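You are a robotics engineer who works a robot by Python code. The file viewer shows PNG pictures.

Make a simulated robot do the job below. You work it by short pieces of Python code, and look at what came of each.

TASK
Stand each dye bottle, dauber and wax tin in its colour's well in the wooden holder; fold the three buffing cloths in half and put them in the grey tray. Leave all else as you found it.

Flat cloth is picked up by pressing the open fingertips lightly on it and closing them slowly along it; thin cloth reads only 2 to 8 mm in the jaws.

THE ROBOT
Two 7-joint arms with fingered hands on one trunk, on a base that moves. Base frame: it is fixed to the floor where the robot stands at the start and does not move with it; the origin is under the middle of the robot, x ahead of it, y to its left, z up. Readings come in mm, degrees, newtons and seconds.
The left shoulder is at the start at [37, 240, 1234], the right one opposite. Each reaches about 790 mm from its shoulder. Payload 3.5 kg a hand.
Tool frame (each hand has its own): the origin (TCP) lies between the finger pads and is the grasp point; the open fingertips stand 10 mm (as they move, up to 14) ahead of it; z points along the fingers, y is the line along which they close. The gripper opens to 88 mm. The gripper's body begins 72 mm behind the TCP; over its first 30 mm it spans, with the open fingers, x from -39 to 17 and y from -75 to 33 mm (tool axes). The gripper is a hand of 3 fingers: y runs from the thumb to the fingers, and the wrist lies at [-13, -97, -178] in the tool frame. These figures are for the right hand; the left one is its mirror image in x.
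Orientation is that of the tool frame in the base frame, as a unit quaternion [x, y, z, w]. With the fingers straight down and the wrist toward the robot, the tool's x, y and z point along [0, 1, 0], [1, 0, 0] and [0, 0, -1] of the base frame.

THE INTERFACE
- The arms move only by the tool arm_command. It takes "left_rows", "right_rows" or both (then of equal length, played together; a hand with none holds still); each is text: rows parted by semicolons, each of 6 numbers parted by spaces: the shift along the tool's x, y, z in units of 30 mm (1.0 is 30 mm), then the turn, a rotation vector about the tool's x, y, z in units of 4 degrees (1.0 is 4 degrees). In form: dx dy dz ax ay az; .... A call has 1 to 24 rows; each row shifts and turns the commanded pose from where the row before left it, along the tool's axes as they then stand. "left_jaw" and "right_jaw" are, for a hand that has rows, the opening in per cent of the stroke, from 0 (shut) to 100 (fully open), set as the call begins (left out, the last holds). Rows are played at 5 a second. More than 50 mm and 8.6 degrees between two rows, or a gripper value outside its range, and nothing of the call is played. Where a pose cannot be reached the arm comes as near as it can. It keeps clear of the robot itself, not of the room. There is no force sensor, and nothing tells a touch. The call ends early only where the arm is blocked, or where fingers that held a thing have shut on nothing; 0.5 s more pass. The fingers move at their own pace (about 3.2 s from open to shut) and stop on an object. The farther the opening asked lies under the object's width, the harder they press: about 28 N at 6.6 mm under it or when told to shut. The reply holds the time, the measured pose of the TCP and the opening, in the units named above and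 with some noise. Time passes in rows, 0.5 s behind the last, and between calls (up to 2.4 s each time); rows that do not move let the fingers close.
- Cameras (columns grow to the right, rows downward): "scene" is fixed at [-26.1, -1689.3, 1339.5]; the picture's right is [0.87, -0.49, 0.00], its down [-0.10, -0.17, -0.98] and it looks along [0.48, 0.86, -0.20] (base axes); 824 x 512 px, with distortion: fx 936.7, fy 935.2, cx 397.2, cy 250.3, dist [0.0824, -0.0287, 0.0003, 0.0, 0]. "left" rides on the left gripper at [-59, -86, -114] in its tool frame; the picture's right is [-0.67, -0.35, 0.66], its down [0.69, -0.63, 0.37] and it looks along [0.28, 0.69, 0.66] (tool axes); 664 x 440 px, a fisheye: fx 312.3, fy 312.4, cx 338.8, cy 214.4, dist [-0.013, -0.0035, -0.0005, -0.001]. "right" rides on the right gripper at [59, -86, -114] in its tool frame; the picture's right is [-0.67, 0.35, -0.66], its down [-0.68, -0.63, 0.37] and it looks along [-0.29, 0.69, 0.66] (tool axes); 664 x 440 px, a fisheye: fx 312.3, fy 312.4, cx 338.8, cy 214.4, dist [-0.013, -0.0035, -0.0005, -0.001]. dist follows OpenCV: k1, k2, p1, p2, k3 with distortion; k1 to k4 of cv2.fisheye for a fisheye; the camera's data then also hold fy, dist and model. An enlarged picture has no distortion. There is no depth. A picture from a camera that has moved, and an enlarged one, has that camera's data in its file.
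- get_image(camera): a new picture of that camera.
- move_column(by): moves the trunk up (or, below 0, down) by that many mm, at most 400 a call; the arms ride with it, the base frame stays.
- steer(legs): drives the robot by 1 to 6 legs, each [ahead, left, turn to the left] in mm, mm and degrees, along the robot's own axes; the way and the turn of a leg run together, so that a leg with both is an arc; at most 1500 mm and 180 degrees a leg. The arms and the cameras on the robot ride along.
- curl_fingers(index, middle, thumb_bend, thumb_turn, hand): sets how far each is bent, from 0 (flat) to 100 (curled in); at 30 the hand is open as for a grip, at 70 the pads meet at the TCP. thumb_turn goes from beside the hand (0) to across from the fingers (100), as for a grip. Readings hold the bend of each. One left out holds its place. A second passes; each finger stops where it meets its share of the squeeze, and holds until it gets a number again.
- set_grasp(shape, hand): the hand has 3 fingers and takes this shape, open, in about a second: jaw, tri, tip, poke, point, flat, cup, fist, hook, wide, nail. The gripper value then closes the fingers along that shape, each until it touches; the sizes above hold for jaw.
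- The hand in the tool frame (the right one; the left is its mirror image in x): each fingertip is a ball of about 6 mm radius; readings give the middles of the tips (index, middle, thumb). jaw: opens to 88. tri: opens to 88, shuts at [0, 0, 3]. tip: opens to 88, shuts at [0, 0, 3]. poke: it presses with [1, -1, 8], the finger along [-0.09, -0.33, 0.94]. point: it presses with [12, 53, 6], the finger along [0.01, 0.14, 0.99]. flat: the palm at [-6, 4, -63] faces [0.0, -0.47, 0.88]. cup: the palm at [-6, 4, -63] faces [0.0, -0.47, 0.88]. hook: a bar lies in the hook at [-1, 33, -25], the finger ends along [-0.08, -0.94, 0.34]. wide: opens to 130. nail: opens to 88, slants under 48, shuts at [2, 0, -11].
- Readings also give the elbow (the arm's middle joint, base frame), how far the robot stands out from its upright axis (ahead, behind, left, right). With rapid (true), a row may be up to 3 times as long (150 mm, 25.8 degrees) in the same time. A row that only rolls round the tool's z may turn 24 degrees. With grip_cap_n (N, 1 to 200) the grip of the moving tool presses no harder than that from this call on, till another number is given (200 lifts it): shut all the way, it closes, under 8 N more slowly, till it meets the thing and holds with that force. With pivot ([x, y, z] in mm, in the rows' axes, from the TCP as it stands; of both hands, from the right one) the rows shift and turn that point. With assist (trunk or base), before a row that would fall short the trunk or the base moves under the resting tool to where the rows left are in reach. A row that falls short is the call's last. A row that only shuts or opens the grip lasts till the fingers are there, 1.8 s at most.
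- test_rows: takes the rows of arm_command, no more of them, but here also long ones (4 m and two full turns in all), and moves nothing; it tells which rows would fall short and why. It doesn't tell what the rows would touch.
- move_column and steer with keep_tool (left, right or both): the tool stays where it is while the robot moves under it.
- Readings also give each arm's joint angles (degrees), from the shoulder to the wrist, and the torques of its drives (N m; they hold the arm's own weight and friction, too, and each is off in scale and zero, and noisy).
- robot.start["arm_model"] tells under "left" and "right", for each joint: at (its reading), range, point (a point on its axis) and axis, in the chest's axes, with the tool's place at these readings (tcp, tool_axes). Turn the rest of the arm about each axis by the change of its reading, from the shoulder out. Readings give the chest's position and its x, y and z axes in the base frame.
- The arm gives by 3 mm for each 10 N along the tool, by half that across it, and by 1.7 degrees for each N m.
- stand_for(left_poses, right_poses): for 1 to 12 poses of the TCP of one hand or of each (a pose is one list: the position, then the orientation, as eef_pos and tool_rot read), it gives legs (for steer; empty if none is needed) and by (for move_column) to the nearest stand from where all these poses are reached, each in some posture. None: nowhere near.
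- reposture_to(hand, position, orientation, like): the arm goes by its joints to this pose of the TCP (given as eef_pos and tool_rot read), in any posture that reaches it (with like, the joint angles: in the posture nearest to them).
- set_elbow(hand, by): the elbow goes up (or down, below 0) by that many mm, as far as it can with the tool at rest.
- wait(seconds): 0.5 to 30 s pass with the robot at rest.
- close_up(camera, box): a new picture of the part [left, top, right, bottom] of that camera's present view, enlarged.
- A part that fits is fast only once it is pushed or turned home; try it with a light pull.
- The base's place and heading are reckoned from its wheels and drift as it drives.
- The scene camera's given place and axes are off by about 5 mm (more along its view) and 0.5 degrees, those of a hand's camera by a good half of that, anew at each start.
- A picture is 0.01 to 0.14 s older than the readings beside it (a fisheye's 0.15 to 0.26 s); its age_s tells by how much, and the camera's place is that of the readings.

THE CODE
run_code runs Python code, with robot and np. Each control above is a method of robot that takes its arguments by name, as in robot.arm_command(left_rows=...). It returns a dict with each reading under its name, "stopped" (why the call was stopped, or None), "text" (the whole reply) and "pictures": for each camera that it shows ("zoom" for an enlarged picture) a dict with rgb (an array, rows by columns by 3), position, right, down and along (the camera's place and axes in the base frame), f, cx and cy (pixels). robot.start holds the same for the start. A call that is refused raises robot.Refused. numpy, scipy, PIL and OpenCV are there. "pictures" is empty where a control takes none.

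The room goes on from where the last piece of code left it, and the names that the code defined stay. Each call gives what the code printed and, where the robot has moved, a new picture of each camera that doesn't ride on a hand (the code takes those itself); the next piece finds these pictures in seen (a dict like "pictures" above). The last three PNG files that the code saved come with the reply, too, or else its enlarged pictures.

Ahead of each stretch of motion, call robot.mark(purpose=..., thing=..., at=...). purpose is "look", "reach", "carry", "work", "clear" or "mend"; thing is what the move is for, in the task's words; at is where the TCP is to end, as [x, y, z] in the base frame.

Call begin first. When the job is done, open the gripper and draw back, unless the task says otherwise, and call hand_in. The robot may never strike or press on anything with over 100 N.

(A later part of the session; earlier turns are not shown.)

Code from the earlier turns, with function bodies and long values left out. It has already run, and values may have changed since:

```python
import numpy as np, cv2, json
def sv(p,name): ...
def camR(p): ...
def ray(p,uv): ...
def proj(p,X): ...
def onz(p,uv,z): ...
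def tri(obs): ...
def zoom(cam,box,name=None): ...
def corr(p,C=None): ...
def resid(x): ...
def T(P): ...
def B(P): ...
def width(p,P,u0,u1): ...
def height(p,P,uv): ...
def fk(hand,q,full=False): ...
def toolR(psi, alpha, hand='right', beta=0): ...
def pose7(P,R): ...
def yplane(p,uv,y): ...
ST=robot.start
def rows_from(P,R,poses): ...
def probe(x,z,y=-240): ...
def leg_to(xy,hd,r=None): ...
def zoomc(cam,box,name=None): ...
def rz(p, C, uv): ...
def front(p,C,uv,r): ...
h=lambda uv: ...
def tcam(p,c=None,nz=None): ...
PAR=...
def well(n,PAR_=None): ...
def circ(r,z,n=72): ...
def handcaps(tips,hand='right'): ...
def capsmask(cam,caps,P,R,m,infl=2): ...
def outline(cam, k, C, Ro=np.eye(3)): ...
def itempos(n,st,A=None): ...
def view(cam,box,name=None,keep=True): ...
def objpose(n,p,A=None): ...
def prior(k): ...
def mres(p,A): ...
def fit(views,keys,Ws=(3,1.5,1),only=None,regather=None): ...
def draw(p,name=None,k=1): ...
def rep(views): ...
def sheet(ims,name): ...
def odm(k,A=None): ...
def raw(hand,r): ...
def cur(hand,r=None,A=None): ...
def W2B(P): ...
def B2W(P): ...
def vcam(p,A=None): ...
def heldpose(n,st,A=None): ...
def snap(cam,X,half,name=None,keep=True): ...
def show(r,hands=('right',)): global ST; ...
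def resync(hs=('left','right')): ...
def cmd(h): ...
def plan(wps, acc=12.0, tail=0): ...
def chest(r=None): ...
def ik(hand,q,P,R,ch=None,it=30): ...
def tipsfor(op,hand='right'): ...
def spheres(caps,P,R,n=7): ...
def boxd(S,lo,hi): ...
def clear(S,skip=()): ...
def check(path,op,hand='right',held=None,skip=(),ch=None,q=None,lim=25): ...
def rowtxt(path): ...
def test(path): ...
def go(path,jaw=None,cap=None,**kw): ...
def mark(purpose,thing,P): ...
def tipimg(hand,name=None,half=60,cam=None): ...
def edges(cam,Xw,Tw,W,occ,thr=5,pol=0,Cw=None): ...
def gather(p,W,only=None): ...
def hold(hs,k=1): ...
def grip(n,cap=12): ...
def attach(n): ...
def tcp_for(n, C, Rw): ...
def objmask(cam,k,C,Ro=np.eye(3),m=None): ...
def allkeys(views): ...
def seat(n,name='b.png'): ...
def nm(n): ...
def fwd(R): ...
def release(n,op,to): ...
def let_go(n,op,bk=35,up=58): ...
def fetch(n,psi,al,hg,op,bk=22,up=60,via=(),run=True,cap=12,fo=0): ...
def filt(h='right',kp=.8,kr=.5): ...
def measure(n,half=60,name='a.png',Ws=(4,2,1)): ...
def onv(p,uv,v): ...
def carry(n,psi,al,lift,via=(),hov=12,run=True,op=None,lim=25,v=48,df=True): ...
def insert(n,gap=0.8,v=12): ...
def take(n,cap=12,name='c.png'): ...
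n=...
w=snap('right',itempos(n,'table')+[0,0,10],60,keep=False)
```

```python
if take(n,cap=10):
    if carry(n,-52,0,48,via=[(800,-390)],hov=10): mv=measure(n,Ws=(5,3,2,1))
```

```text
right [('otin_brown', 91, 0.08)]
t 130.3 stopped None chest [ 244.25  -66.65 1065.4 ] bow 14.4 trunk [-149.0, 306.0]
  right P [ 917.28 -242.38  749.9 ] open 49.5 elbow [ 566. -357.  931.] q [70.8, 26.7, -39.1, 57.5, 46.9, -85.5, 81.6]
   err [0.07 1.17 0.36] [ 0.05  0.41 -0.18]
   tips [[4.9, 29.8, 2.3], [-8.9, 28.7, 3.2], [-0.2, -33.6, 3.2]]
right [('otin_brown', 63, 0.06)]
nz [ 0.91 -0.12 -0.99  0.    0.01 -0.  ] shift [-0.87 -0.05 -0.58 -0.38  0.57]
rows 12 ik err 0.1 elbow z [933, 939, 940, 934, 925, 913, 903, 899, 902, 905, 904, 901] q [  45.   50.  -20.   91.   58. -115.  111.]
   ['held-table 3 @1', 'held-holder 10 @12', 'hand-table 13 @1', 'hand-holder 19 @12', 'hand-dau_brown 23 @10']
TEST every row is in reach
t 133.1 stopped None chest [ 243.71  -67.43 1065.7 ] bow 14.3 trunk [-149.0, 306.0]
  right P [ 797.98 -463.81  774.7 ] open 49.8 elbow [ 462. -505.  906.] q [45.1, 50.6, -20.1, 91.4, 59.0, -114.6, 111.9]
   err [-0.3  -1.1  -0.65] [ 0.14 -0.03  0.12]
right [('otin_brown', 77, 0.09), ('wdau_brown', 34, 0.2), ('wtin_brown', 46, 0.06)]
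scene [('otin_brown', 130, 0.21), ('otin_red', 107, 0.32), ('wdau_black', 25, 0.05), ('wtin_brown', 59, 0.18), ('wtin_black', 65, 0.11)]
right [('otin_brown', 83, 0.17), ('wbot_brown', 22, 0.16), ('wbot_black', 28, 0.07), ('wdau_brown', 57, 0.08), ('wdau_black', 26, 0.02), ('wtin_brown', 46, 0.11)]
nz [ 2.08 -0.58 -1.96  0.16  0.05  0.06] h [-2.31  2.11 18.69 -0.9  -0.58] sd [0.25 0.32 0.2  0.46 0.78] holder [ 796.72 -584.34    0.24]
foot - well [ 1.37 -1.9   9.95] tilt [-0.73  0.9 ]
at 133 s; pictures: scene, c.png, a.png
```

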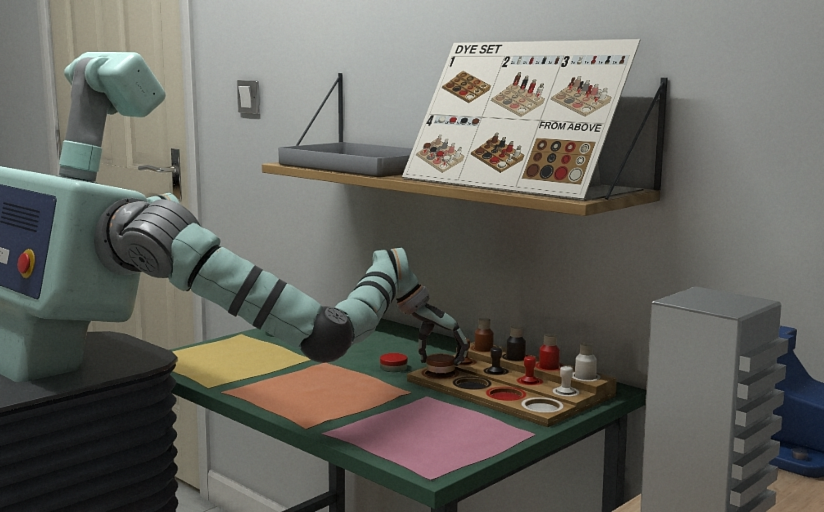

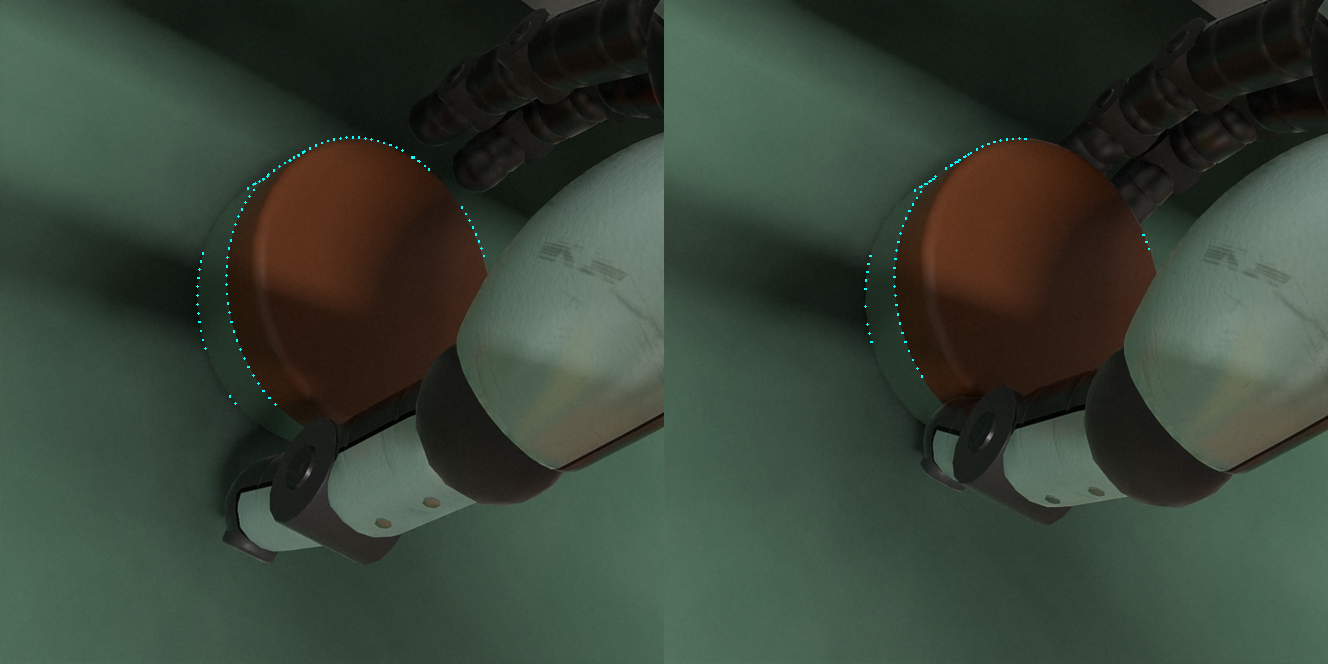

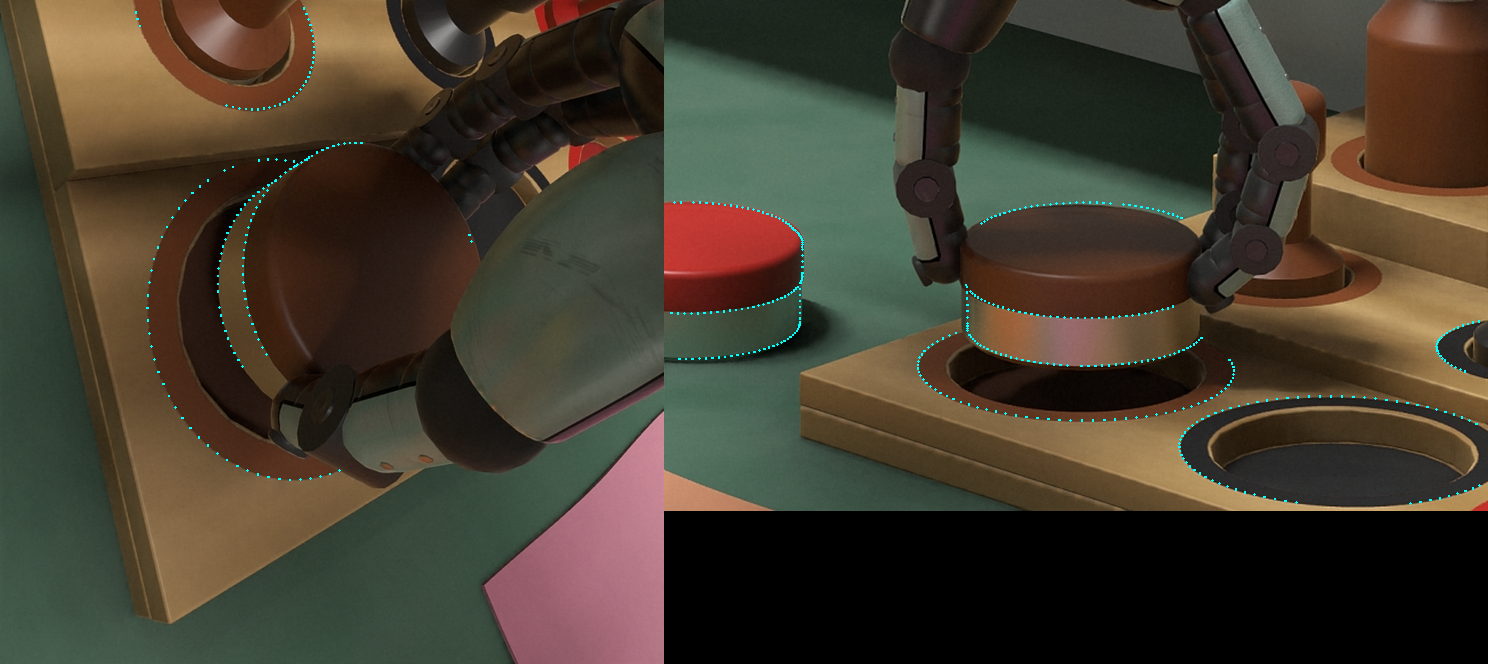

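```python
PAR['h_'+n][1]-=0.5
ok=insert(n,gap=1.0); seat(n)
```

```text
t 134.2 stopped None chest [ 243.64  -67.3  1065.7 ] bow 14.3 trunk [-149.0, 306.0]
  right P [ 797.   -462.17  758.  ] open 49.8 elbow [ 460. -502.  900.] q [44.4, 49.8, -21.1, 90.1, 57.2, -112.1, 111.2]
   err [-0.16  0.29  0.24] [-0.02 -0.31  0.16]
foot-floor [-0.06  0.25  1.24]
right [('otin_brown', 81, 1.02), ('wdau_brown', 27, 0.56), ('wtin_brown', 29, 0.27)]
scene [('otin_brown', 103, 0.35), ('otin_red', 105, 0.33), ('wbot_brown', 22, 0.1), ('wdau_brown', 29, 0.11), ('wdau_black', 23, 0.04), ('wtin_brown', 23, 0.13), ('wtin_black', 71, 0.1)]
at 134 s; pictures: scene, b.png
```

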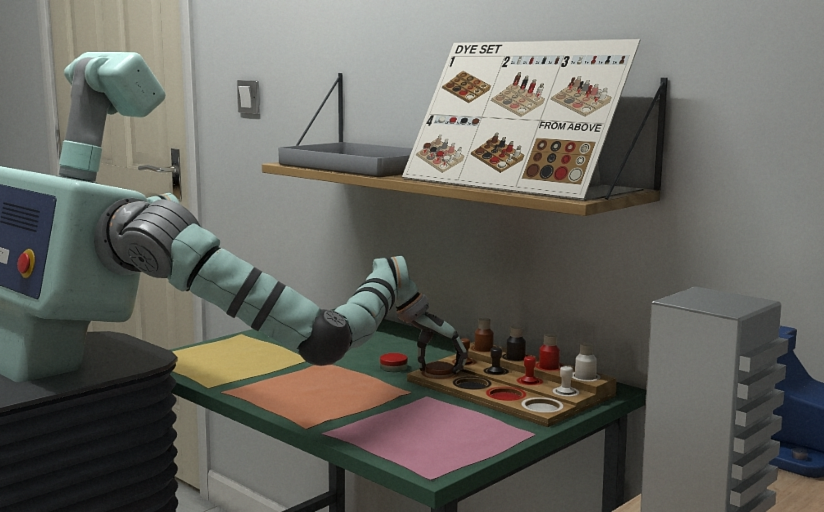

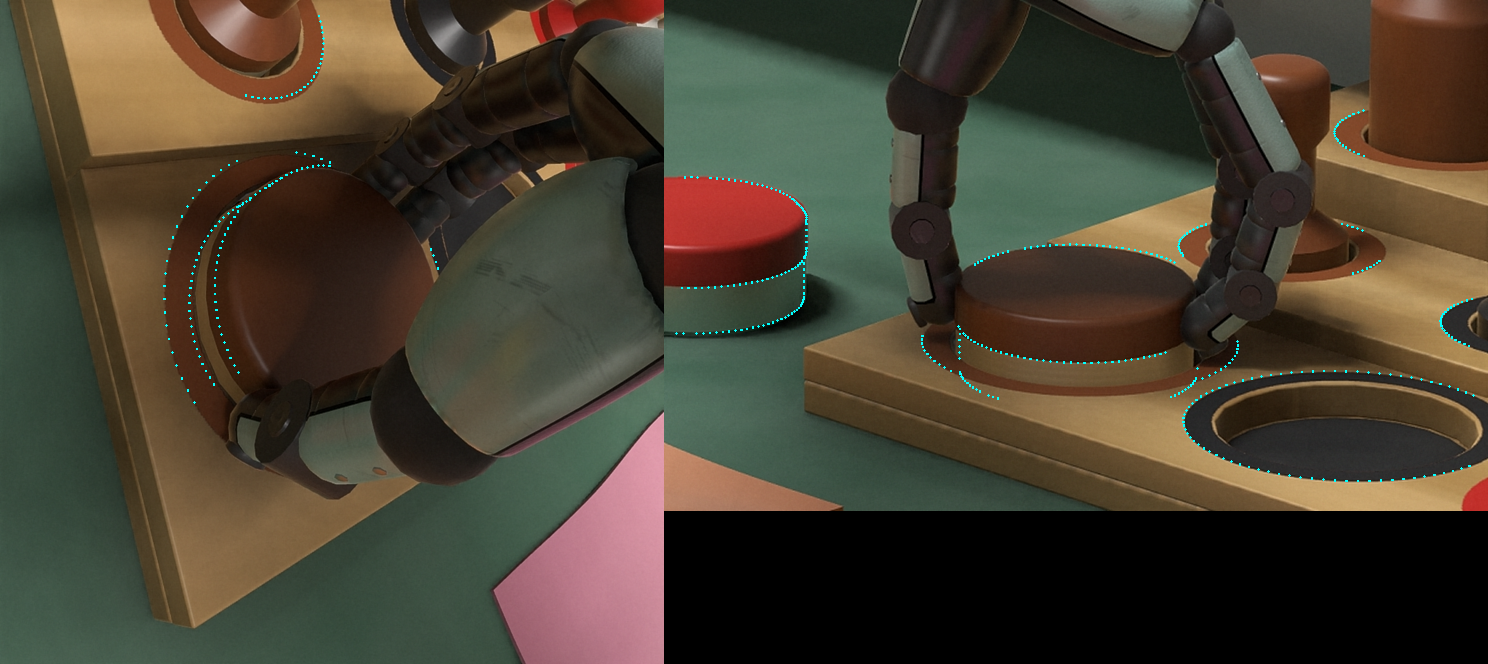

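```python
let_go(n,68,bk=4,up=42); filt(); n='tin_black'
if fetch(n,0,0,19.5,74,via=[(np.array([775,-220,805.]),toolR(-26,0))],bk=0,up=48,fo=1) and take(n,cap=10):
    if carry(n,-54,0,48,via=[(782,-400)],hov=10): mv=measure(n,Ws=(5,3,2,1))
```

```text
rows 4 ik err 0.3 elbow z [899, 902, 907, 911] q [  46.   51.  -18.   93.   64. -120.  113.]
   ['hand-holder 1 @1', 'hand-tin_brown 4 @2']
t 136.2 stopped None chest [ 243.52  -67.37 1065.7 ] bow 14.3 trunk [-149.0, 306.0]
  right P [ 793.62 -464.83  800.4 ] open 68.6 elbow [ 463. -507.  912.] q [45.9, 51.4, -17.4, 93.8, 63.7, -120.5, 113.2]
   err [-0.39  0.09  0.64] [ 0.12 -0.4   0.16]
rows 17 ik err 0.1 elbow z [909, 905, 899, 892, 886, 882, 880, 880, 881, 885, 892, 902, 911, 917, 915, 910, 908] q [  73.    8.  -55.   73.   48. -101.  100.]
   ['hand-tin_black 6 @17', 'hand-table 9 @17']
TEST every row is in reach
t 140.0 stopped None chest [ 244.06  -65.86 1065.1 ] bow 14.4 trunk [-149.0, 306.0]
  right P [778.81  15.72 748.8 ] open 74.6 elbow [ 554. -256.  908.] q [72.5, 7.7, -54.4, 73.5, 48.1, -101.4, 99.7]
   err [ 2.13  1.32 -0.74] [-0.18 -0.14 -0.19]
right [('otin_black', 105, 0.14)]
t 141.8 stopped None chest [ 244.09  -65.77 1065.1 ] bow 14.4 trunk [-149.0, 306.0]
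  right P [778.58  15.27 747.9 ] open 49.8 elbow [ 553. -257.  907.] q [72.3, 7.7, -54.5, 73.6, 48.1, -101.3, 99.7]
   err [ 1.89  0.87 -1.64] [-0.09 -0.07 -0.19]
   tips [[5.0, 29.9, 2.9], [-10.0, 28.7, 3.0], [0.2, -32.5, 3.3]]
right [('otin_black', 70, 0.06)]
nz [ 0.89  0.23 -1.93 -0.    0.01  0.  ] shift [-0.92  0.39 -0.9  -0.69  0.46]
rows 19 ik err 0.1 elbow z [909, 914, 917, 913, 906, 898, 890, 885, 883, 884, 888, 895, 903, 912, 920, 926, 930, 927, 924] q [  43.   57.  -18.   83.   57. -101.  101.]
   ['held-table 4 @1', 'held-holder 10 @19', 'hand-table 11 @1', 'hand-holder 17 @19', 'held-tin_brown 19 @17', 'hand-tin_brown 21 @19']
TEST every row is in reach
t 146.2 stopped None chest [ 243.75  -67.65 1065.3 ] bow 14.4 trunk [-149.0, 306.0]
  right P [ 798.68 -545.17  773.4 ] open 49.8 elbow [ 446. -530.  925.] q [43.2, 57.1, -17.7, 83.4, 57.6, -102.5, 101.6]
   err [-0.76 -1.08  0.36] [-0.07  0.3  -0.19]
right [('otin_black', 82, 0.07), ('wdau_black', 34, 0.11), ('wtin_brown', 31, 0.02), ('wtin_black', 49, 0.03)]
scene [('otin_black', 125, 0.16), ('wbot_brown', 22, 0.08), ('wdau_red', 25, 0.05), ('wtin_black', 65, 0.05), ('wtin_red', 52, 0.05)]
right [('otin_black', 84, 0.12), ('wbot_black', 21, 0.07), ('wbot_red', 25, 0.04), ('wdau_brown', 39, 0.09), ('wdau_black', 58, 0.07), ('wdau_red', 26, 0.02), ('wtin_brown', 55, 0.06), ('wtin_black', 48, 0.06)]
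nz [ 0.35 -0.48 -0.95  0.02 -0.04  0.02] h [-1.01  0.16 16.84 -0.16  0.25] sd [0.21 0.27 0.16 0.4  0.6 ] holder [ 796.7  -584.38    0.24]
foot - well [ 1.57 -1.39 10.51] tilt [-0.25 -0.07]
at 146 s; pictures: scene, c.png, a.png
```

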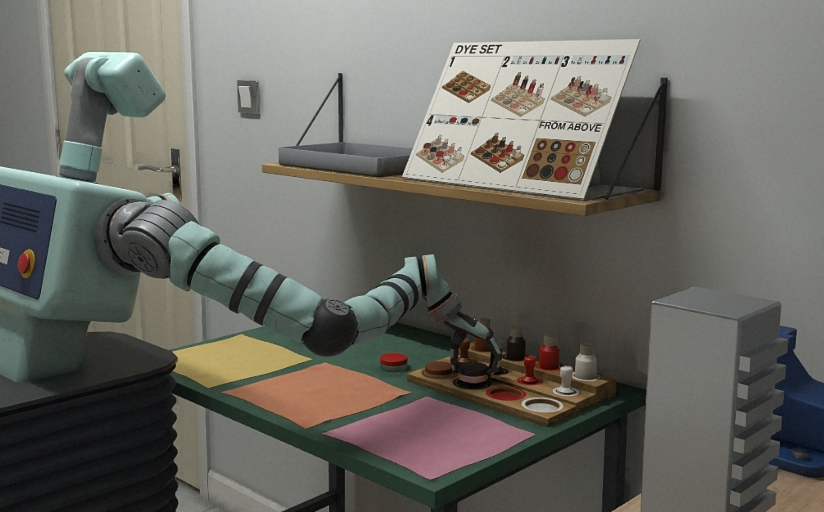

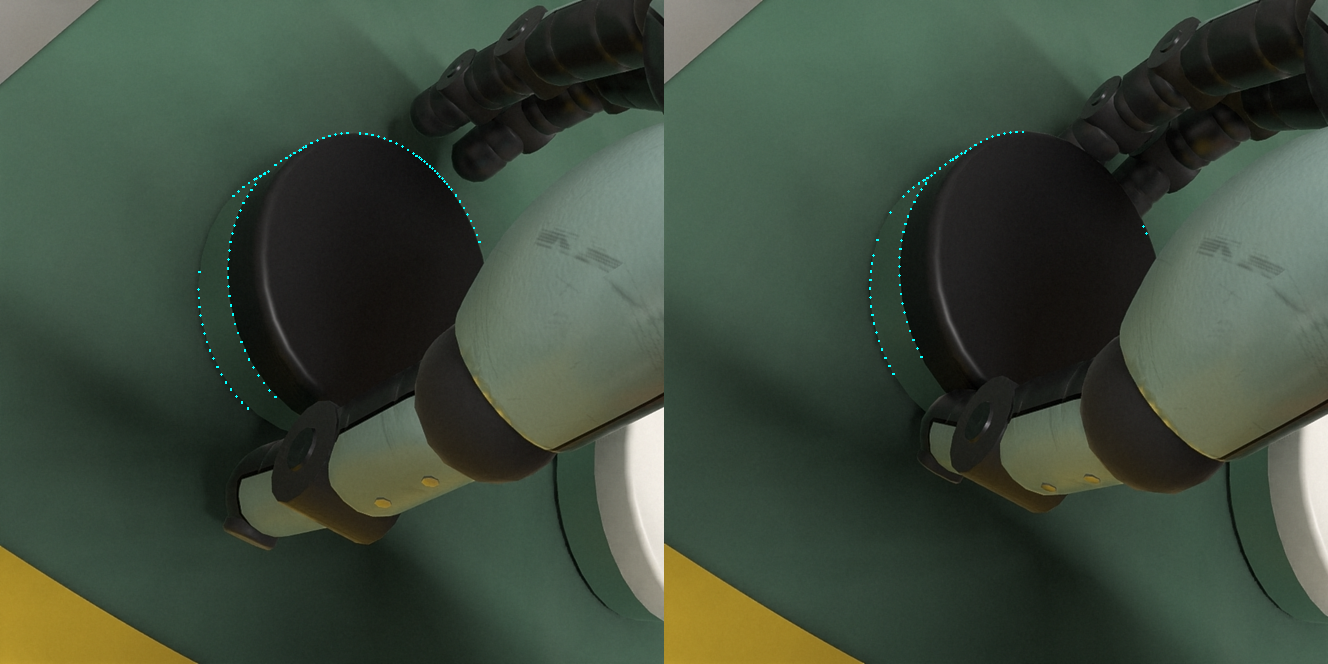

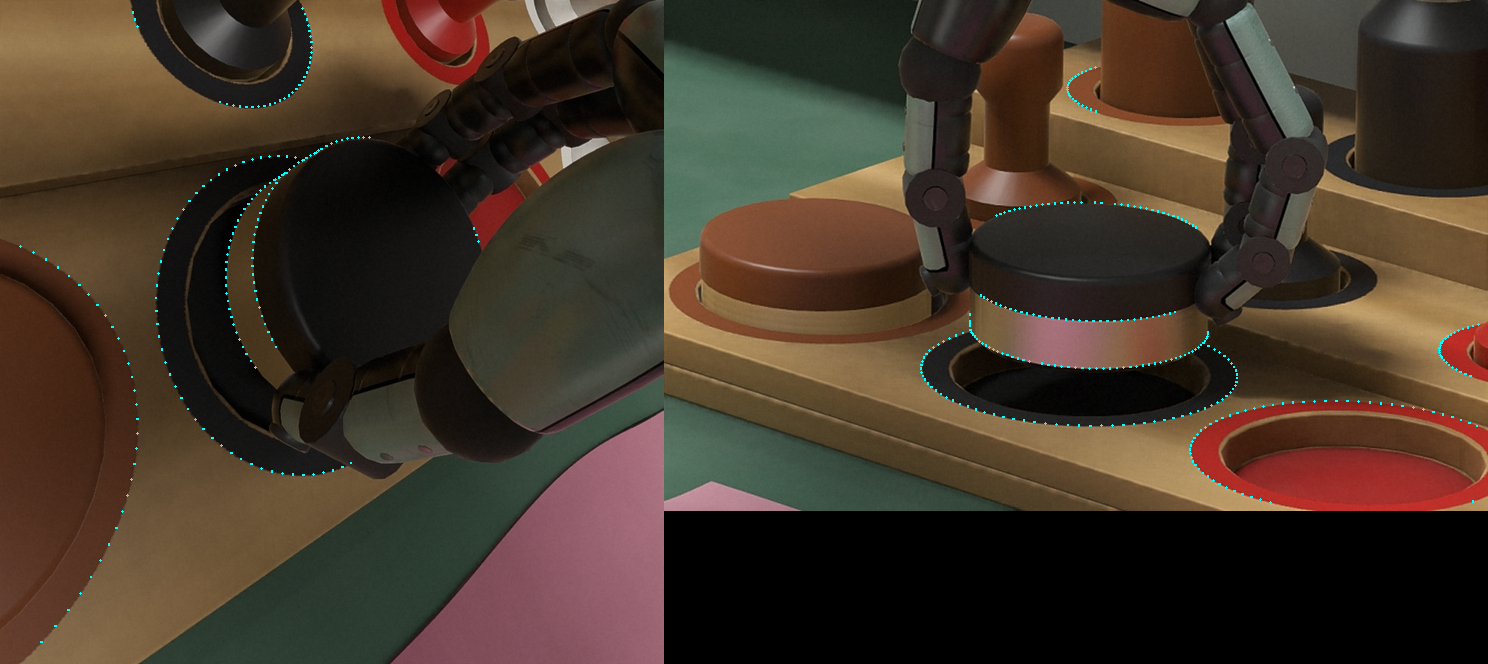

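```python
def tingap(n): return float(np.clip(19.6-PAR['h_'+n][2],0.8,3.5))
if insert(n,gap=tingap(n)):
    seat(n); let_go(n,68,bk=4,up=42); filt(); n='tin_red'
    if fetch(n,-22,0,20.2,74,via=[],bk=0,up=50,fo=1) and take(n,cap=10):
        if carry(n,-56,0,48,via=[(785,-500)],hov=10): mv=measure(n,Ws=(5,3,2,1))
```

```text
t 147.2 stopped None chest [ 243.75  -67.65 1065.4 ] bow 14.3 trunk [-149.0, 306.0]
  right P [ 797.66 -543.31  757.3 ] open 49.8 elbow [ 444. -529.  922.] q [42.7, 56.9, -19.7, 82.5, 56.3, -99.9, 101.9]
   err [ 0.44  0.47 -0.34] [-0.03 -0.09  0.01]
foot-floor [0.52 0.47 2.41]
right [('otin_black', 81, 0.23), ('wtin_brown', 30, 1.2), ('wtin_black', 34, 1.42)]
scene [('otin_black', 119, 0.26), ('wdau_black', 28, 0.05), ('wdau_red', 23, 0.15), ('wtin_red', 68, 0.15)]
rows 4 ik err 0.2 elbow z [921, 924, 931, 936] q [  44.   59.  -17.   86.   62. -106.  103.]
   ['hand-holder 1 @1', 'hand-tin_black 4 @1']
t 149.8 stopped None chest [ 243.65  -67.62 1065.4 ] bow 14.3 trunk [-149.0, 306.0]
  right P [ 793.94 -545.35  799.4 ] open 68.6 elbow [ 445. -537.  936.] q [43.8, 59.4, -16.6, 86.4, 62.1, -107.1, 103.4]
   err [-0.04  0.78 -0.24] [-0.03 -0.09 -0.09]
rows 10 ik err 0.1 elbow z [933, 930, 926, 920, 914, 910, 906, 898, 892, 889] q [  45.   47.  -30.  100.   54. -101.   93.]
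   ['hand-tin_red 7 @10', 'hand-table 10 @10', 'hand-dau_brown 20 @5', 'hand-dau_black 23 @3']
TEST every row is in reach
t 153.0 stopped None chest [ 243.67  -67.21 1065.4 ] bow 14.3 trunk [-149.0, 306.0]
  right P [ 790.39 -343.97  750.7 ] open 74.2 elbow [ 464. -490.  891.] q [45.2, 47.6, -29.7, 100.7, 55.0, -100.8, 93.2]
   err [0.28 0.22 0.46] [0.1  0.05 0.12]
right [('otin_red', 116, 0.07)]
t 154.9 stopped None chest [ 243.77  -67.23 1065.4 ] bow 14.3 trunk [-149.0, 306.0]
  right P [ 790.36 -344.06  750.6 ] open 49.8 elbow [ 464. -490.  891.] q [45.2, 47.6, -29.7, 100.7, 55.0, -100.8, 93.2]
   err [0.25 0.12 0.36] [0.1  0.05 0.12]
   tips [[5.3, 30.1, 3.1], [-9.5, 29.3, 3.0], [-0.1, -33.1, 3.5]]
right [('otin_red', 75, 0.05)]
nz [-1.29  0.32 -0.96 -0.01 -0.01  0.  ] shift [ 0.31 -0.55  0.71 -0.23  0.33]
rows 13 ik err 0.3 elbow z [893, 899, 905, 909, 912, 918, 926, 933, 940, 945, 948, 946, 943] q [ 44.  61. -16.  71.  57. -91.  89.]
   ['held-table 2 @1', 'held-holder 10 @13', 'hand-table 13 @1', 'held-tin_black 17 @11', 'held-tin_brown 18 @8', 'hand-holder 21 @13', 'hand-tin_black 24 @13']
TEST every row is in reach
t 158.7 stopped None chest [ 243.67  -67.93 1065.5 ] bow 14.3 trunk [-149.0, 306.0]
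  right P [ 797.52 -624.74  777.6 ] open 49.8 elbow [ 441. -544.  944.] q [43.5, 61.4, -15.2, 71.6, 57.7, -91.3, 89.0]
   err [-0.37 -0.42  0.28] [0.03 0.21 0.02]
right [('otin_red', 83, 0.06), ('wdau_red', 34, 0.15), ('wtin_black', 32, 0.05), ('wtin_red', 43, 0.04)]
scene [('otin_red', 135, 0.08), ('wdau_white', 23, 0.15), ('wtin_red', 65, 0.06), ('wtin_white', 47, 0.14)]
right [('otin_red', 86, 0.11), ('wbot_red', 22, 0.07), ('wbot_white', 37, 0.04), ('wdau_black', 38, 0.06), ('wdau_red', 58, 0.07), ('wdau_white', 28, 0.12), ('wtin_black', 61, 0.07), ('wtin_red', 42, 0.05)]
nz [ 0.03 -0.69 -1.51  0.05 -0.04 -0.01] h [-0.7   0.19 19.34 -0.25  0.14] sd [0.21 0.23 0.15 0.39 0.53] holder [ 796.79 -584.34    0.25]
foot - well [ 0.15 -1.07 12.22] tilt [0.06 0.09]
at 159 s; pictures: scene, b.png, c.png, a.png
```

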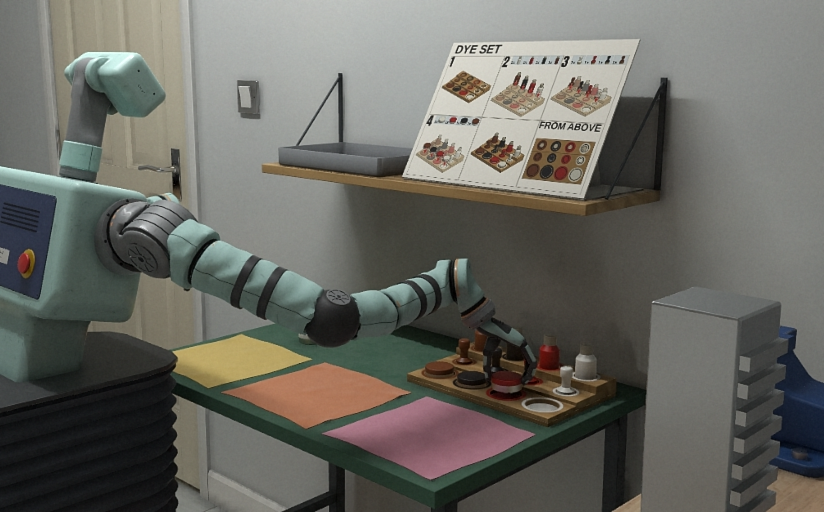

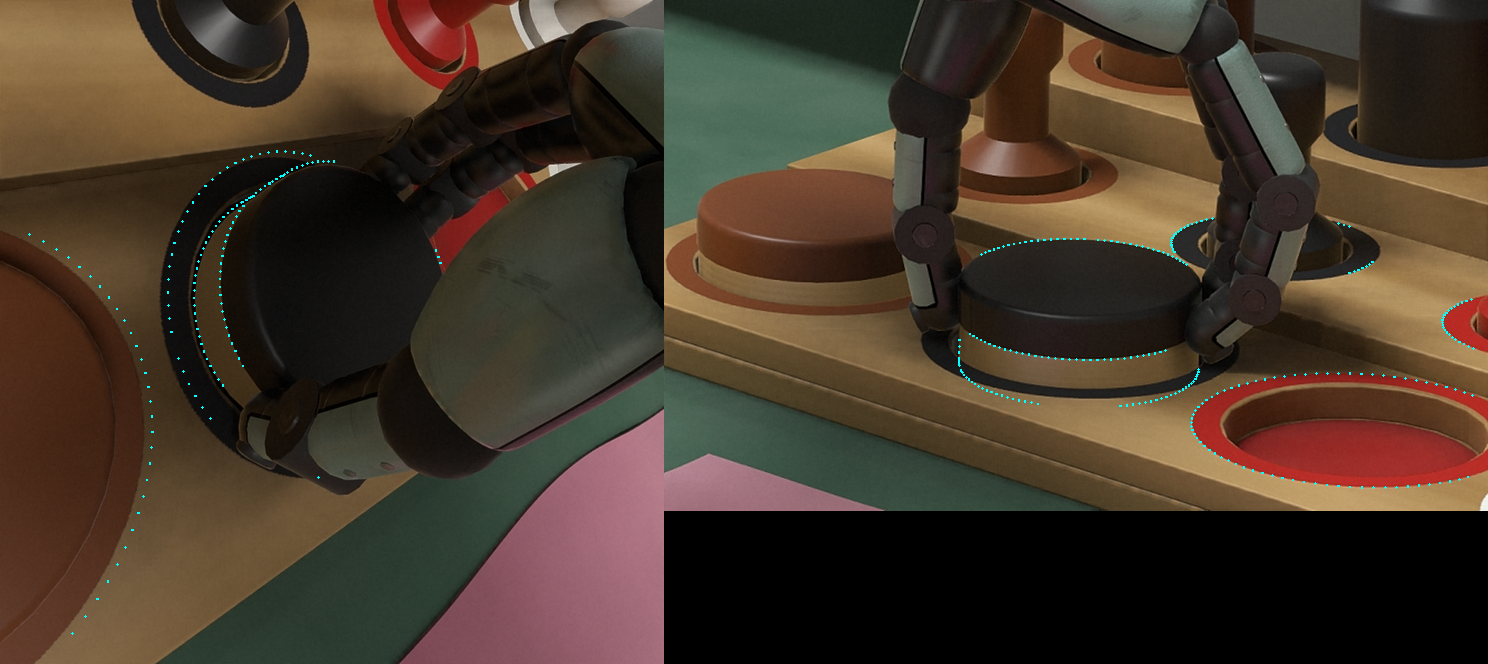

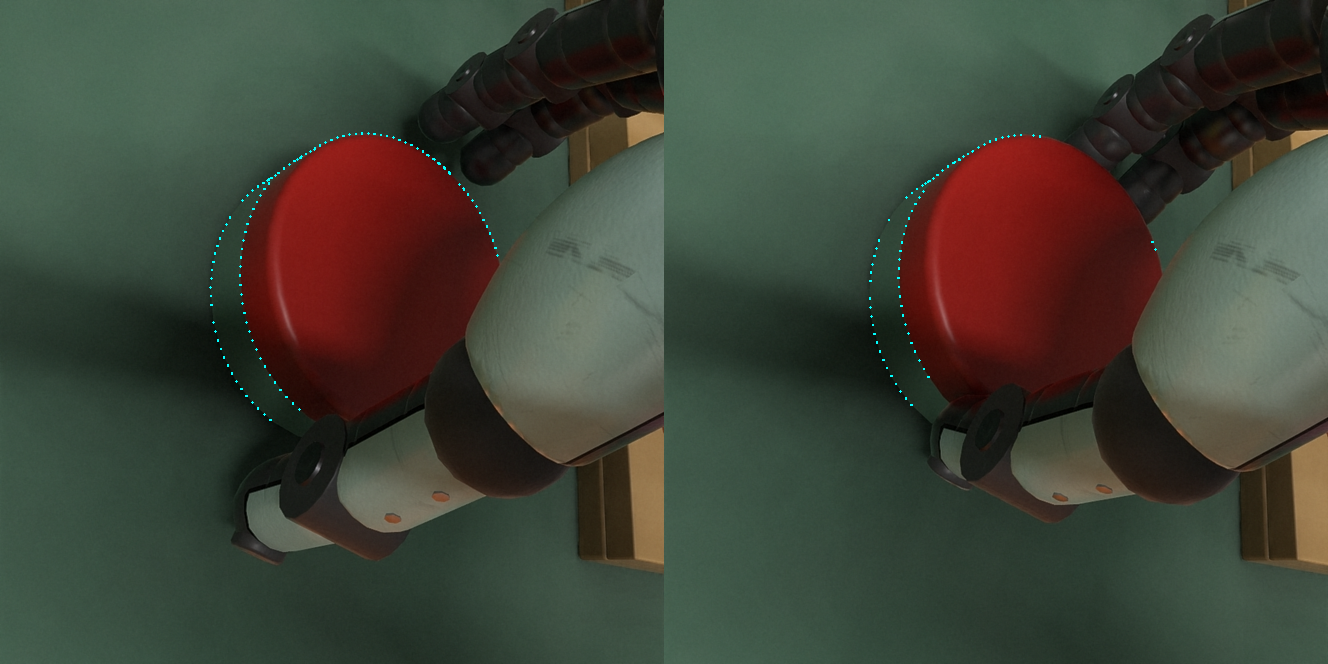

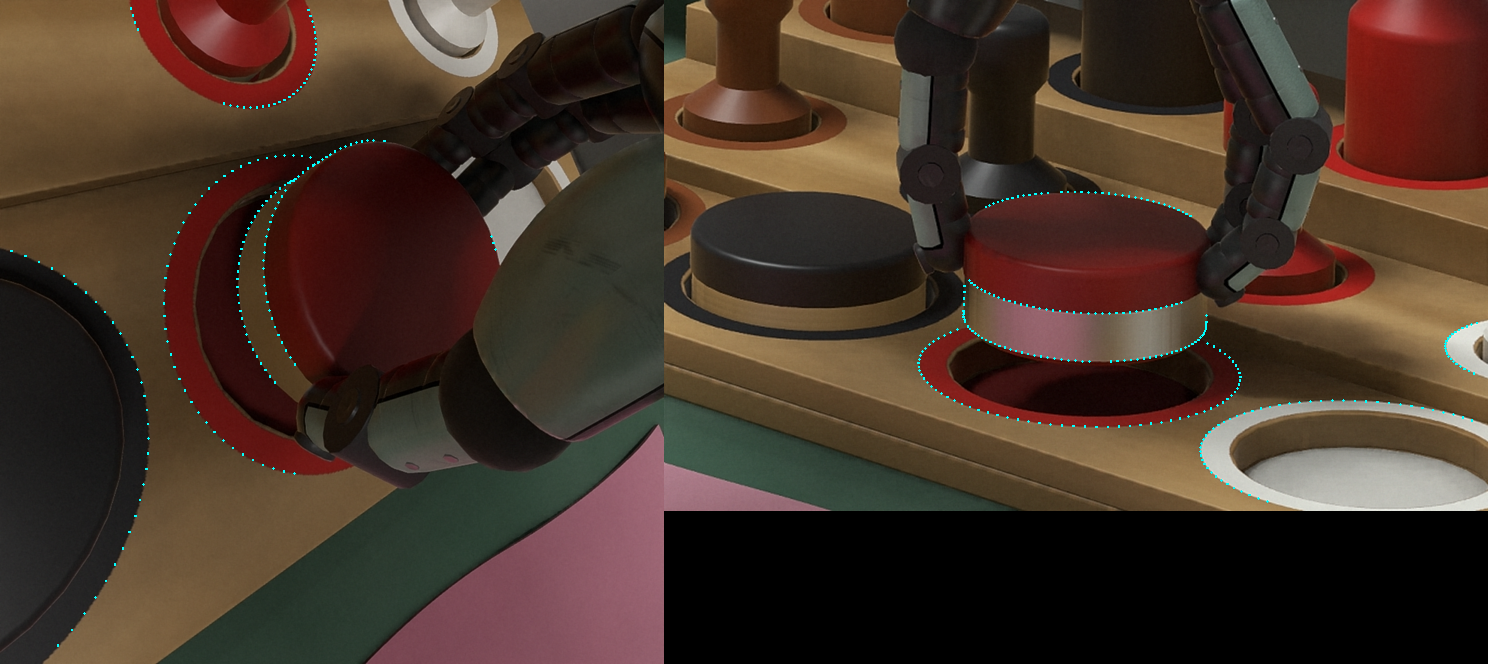

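```python
if insert(n,gap=tingap(n)):
    seat(n); let_go(n,68,bk=6,up=44); filt(); n='tin_white'
    if fetch(n,-5,0,20.4,74,via=[(np.array([772,-380,808.]),toolR(-36,0))],bk=0,up=48,fo=1) and take(n,cap=10):
        if carry(n,-56,0,48,via=[(780,-520)],hov=10): mv=measure(n,Ws=(5,3,2,1))
```

```text
t 159.7 stopped None chest [ 243.6   -67.81 1065.5 ] bow 14.3 trunk [-149.0, 306.0]
  right P [ 797.61 -623.72  758.3 ] open 49.8 elbow [ 441. -540.  937.] q [42.9, 59.9, -16.2, 70.0, 55.4, -88.3, 88.6]
   err [ 0.22 -0.04  0.12] [-0.03  0.06  0.01]
foot-floor [ 0.24 -0.05  0.92]
right [('otin_red', 83, 0.39), ('wtin_black', 30, 0.19), ('wtin_red', 35, 1.09)]
scene [('otin_red', 99, 0.26), ('wdau_red', 33, 0.05), ('wdau_white', 22, 0.07), ('wtin_red', 21, 0.06), ('wtin_white', 65, 0.1)]
rows 4 ik err 0.2 elbow z [935, 938, 946, 951] q [ 44.  63. -14.  74.  60. -95.  90.]
   ['hand-holder 2 @1', 'hand-tin_red 4 @1', 'hand-tin_black 15 @1']
t 161.9 stopped None chest [ 243.67  -67.93 1065.5 ] bow 14.3 trunk [-149.0, 306.0]
  right P [ 792.66 -626.76  802.3 ] open 69.0 elbow [ 438. -549.  952.] q [43.3, 63.2, -13.1, 74.5, 60.7, -95.4, 89.8]
   err [0.25 0.28 0.12] [-0.03  0.06  0.01]
rows 18 ik err 0.1 elbow z [949, 945, 939, 932, 923, 915, 909, 904, 899, 894, 892, 891, 894, 898, 901, 898, 893, 890] q [  65.   21.  -49.   86.   50. -104.   99.]
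   ['hand-tin_white 7 @18', 'hand-table 10 @18']
TEST every row is in reach
t 166.7 stopped None chest [ 243.83  -66.31 1065.7 ] bow 14.3 trunk [-149.0, 306.0]
  right P [792.62 -87.5  750.1 ] open 74.9 elbow [ 545. -336.  891.] q [64.8, 21.1, -49.3, 87.0, 50.4, -105.0, 99.3]
   err [ 0.59 -0.22 -0.34] [-0.12 -0.22 -0.09]
right [('otin_white', 111, 0.05)]
t 168.5 stopped None chest [ 243.85  -66.22 1065.7 ] bow 14.3 trunk [-149.0, 306.0]
  right P [792.62 -87.5  749.9 ] open 49.5 elbow [ 545. -336.  891.] q [64.8, 21.1, -49.3, 87.0, 50.4, -105.0, 99.3]
   err [ 0.59 -0.22 -0.54] [-0.09 -0.06 -0.09]
   tips [[5.4, 30.2, 2.8], [-9.7, 29.1, 3.9], [-0.4, -32.2, 3.1]]
right [('otin_white', 77, 0.04)]
nz [-0.78  0.59 -0.29 -0.01 -0.01  0.  ] shift [ 0.37 -0.36  0.67 -0.56  0.17]
rows 20 ik err 0.3 elbow z [893, 899, 902, 901, 898, 896, 896, 899, 904, 912, 921, 930, 939, 947, 953, 959, 964, 968, 967, 963] q [ 49.  63. -17.  51.  57. -76.  70.]
   ['held-table 2 @1', 'held-holder 10 @20', 'hand-table 13 @1', 'held-tin_red 18 @18', 'held-tin_black 18 @14', 'held-tin_brown 18 @12', 'hand-holder 20 @20', 'hand-tin_red 24 @20']
TEST every row is in reach
t 173.6 stopped None chest [ 243.73  -68.06 1065.3 ] bow 14.4 trunk [-149.0, 306.0]
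  right P [ 798.57 -704.22  776.  ] open 47.9 elbow [ 455. -544.  964.] q [48.6, 63.2, -16.4, 52.5, 57.2, -76.4, 71.1]
   err [ 0.52  0.22 -0.58] [-0.17  0.15  0.02]
right [('otin_white', 86, 0.07), ('wdau_white', 35, 0.07), ('wtin_red', 30, 0.06), ('wtin_white', 44, 0.05)]
scene [('otin_white', 125, 0.46), ('wtin_white', 65, 0.04)]
right [('otin_white', 88, 0.1), ('wbot_white', 22, 0.05), ('wdau_red', 38, 0.1), ('wdau_white', 58, 0.12), ('wtin_red', 60, 0.04), ('wtin_white', 42, 0.17)]
nz [ 0.82 -1.11 -0.58  0.1  -0.    0.01] h [ 0.69  0.94 18.1  -0.08  0.57] sd [0.24 0.38 0.22 0.51 0.82] holder [ 796.74 -584.26    0.24]
foot - well [ 2.52 -0.88 11.87] tilt [ 0.03 -0.44]
at 174 s; pictures: scene, b.png, c.png, a.png
```

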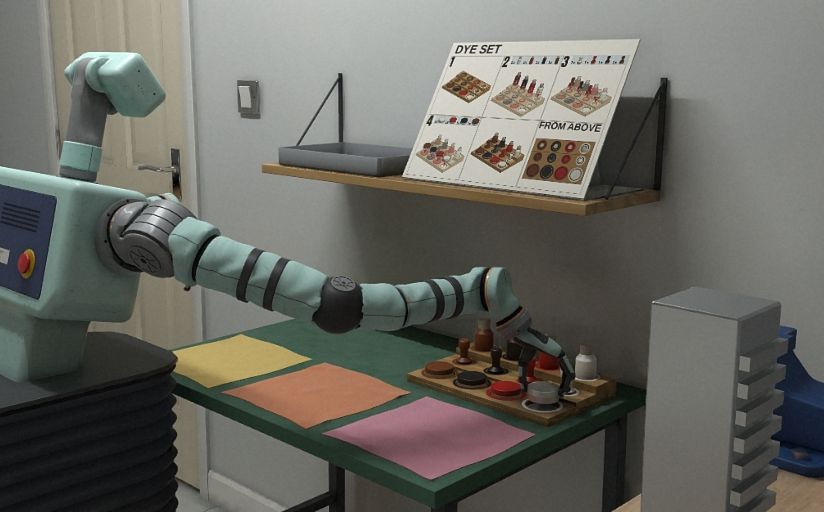

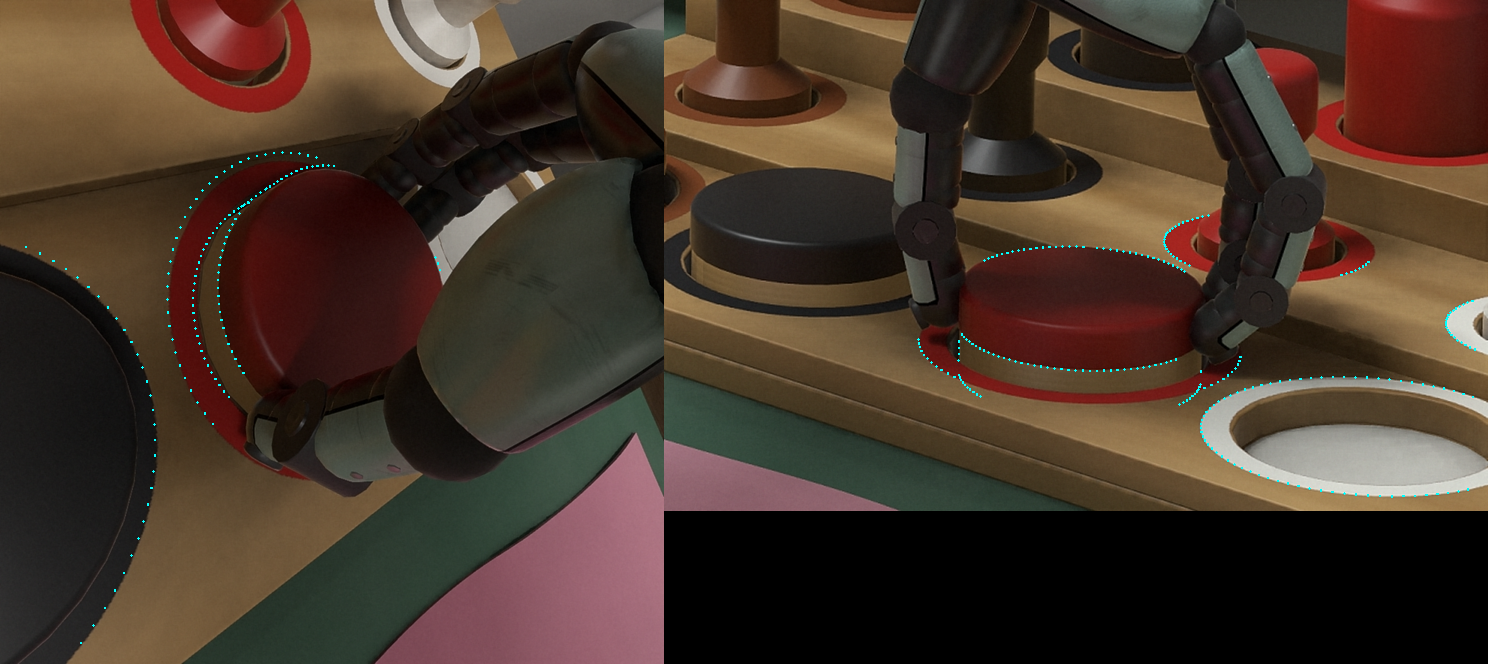

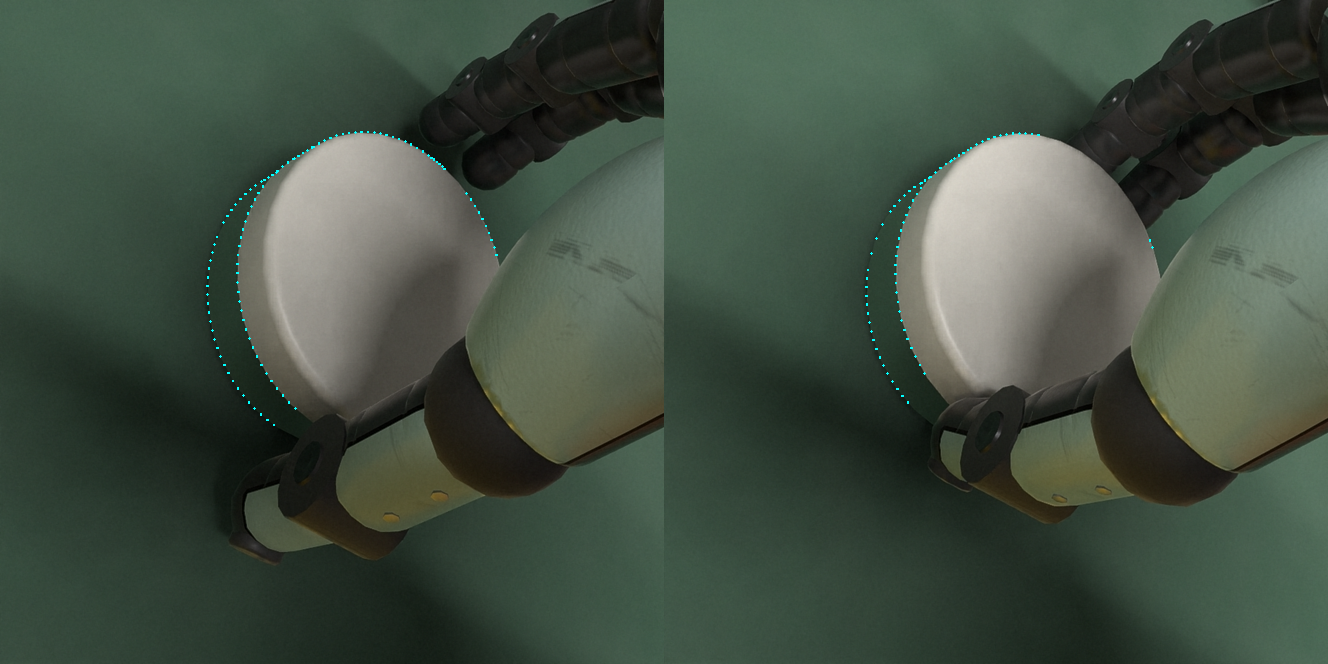

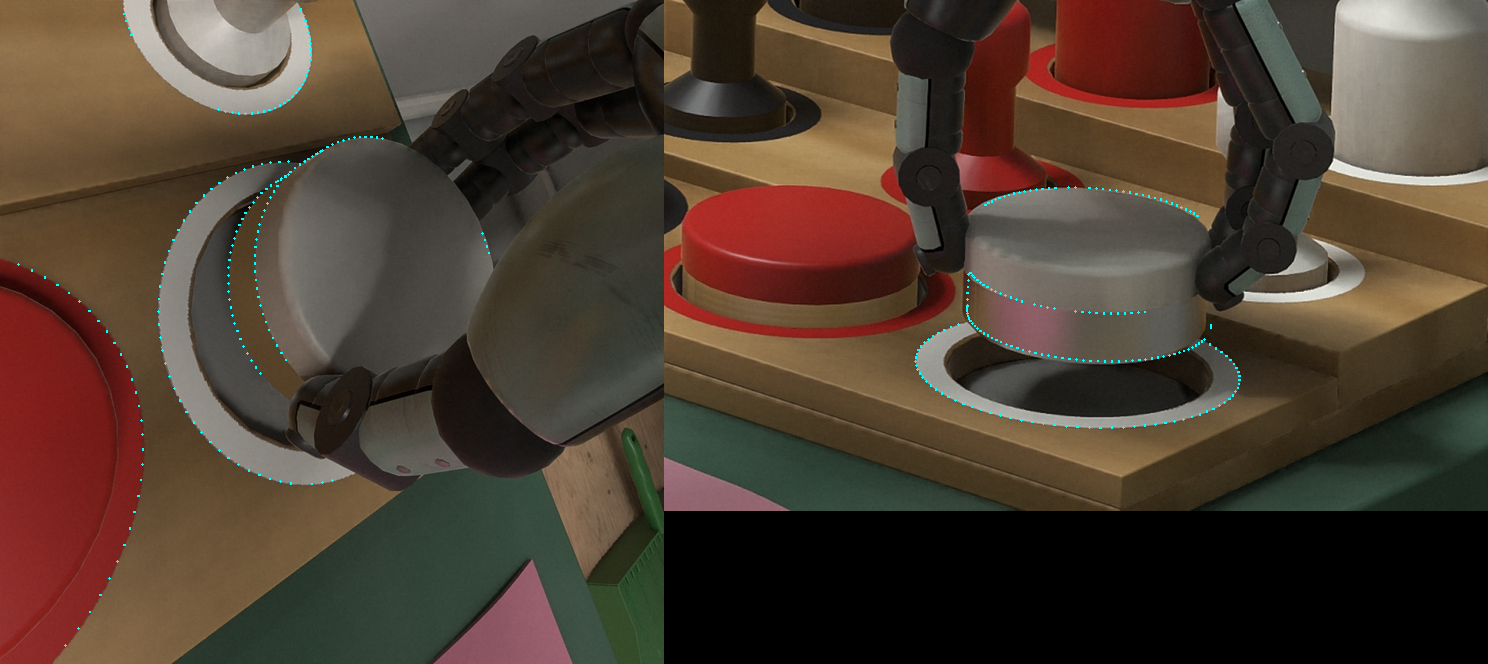

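```python
PAR['h_'+n][1]-=0.8
if insert(n,gap=tingap(n)):
    seat(n); let_go(n,68,bk=10,up=50); filt()
zf=zoomc('scene',[400,310,620,440],'a.png')
```

```text
t 174.7 stopped None chest [ 243.73  -68.06 1065.3 ] bow 14.4 trunk [-149.0, 306.0]
  right P [ 796.45 -703.61  758.1 ] open 47.5 elbow [ 453. -541.  956.] q [47.6, 62.0, -16.8, 51.6, 55.7, -73.8, 70.9]
   err [-0.08  0.31  0.46] [ 0.2  -0.06  0.01]
foot-floor [-0.04  0.4   1.96]
right [('otin_white', 80, 0.47), ('wdau_white', 28, 1.25), ('wtin_red', 30, 0.52), ('wtin_white', 36, 1.2)]
scene [('otin_white', 114, 0.31), ('wdau_white', 30, 0.18)]
rows 5 ik err 0.2 elbow z [954, 957, 962, 969, 973] q [ 47.  66. -14.  57.  60. -81.  72.]
   ['hand-holder 1 @1', 'hand-tin_white 4 @1']
t 177.0 stopped None chest [ 243.64  -68.03 1065.3 ] bow 14.3 trunk [-149.0, 306.0]
  right P [ 787.71 -709.28  808.3 ] open 67.7 elbow [ 442. -555.  974.] q [46.6, 66.7, -13.4, 57.9, 61.0, -81.8, 72.6]
   err [-0.54  0.23  0.66] [ 0.2  -0.06 -0.14]
at 177 s; pictures: scene, b.png, a.png
```

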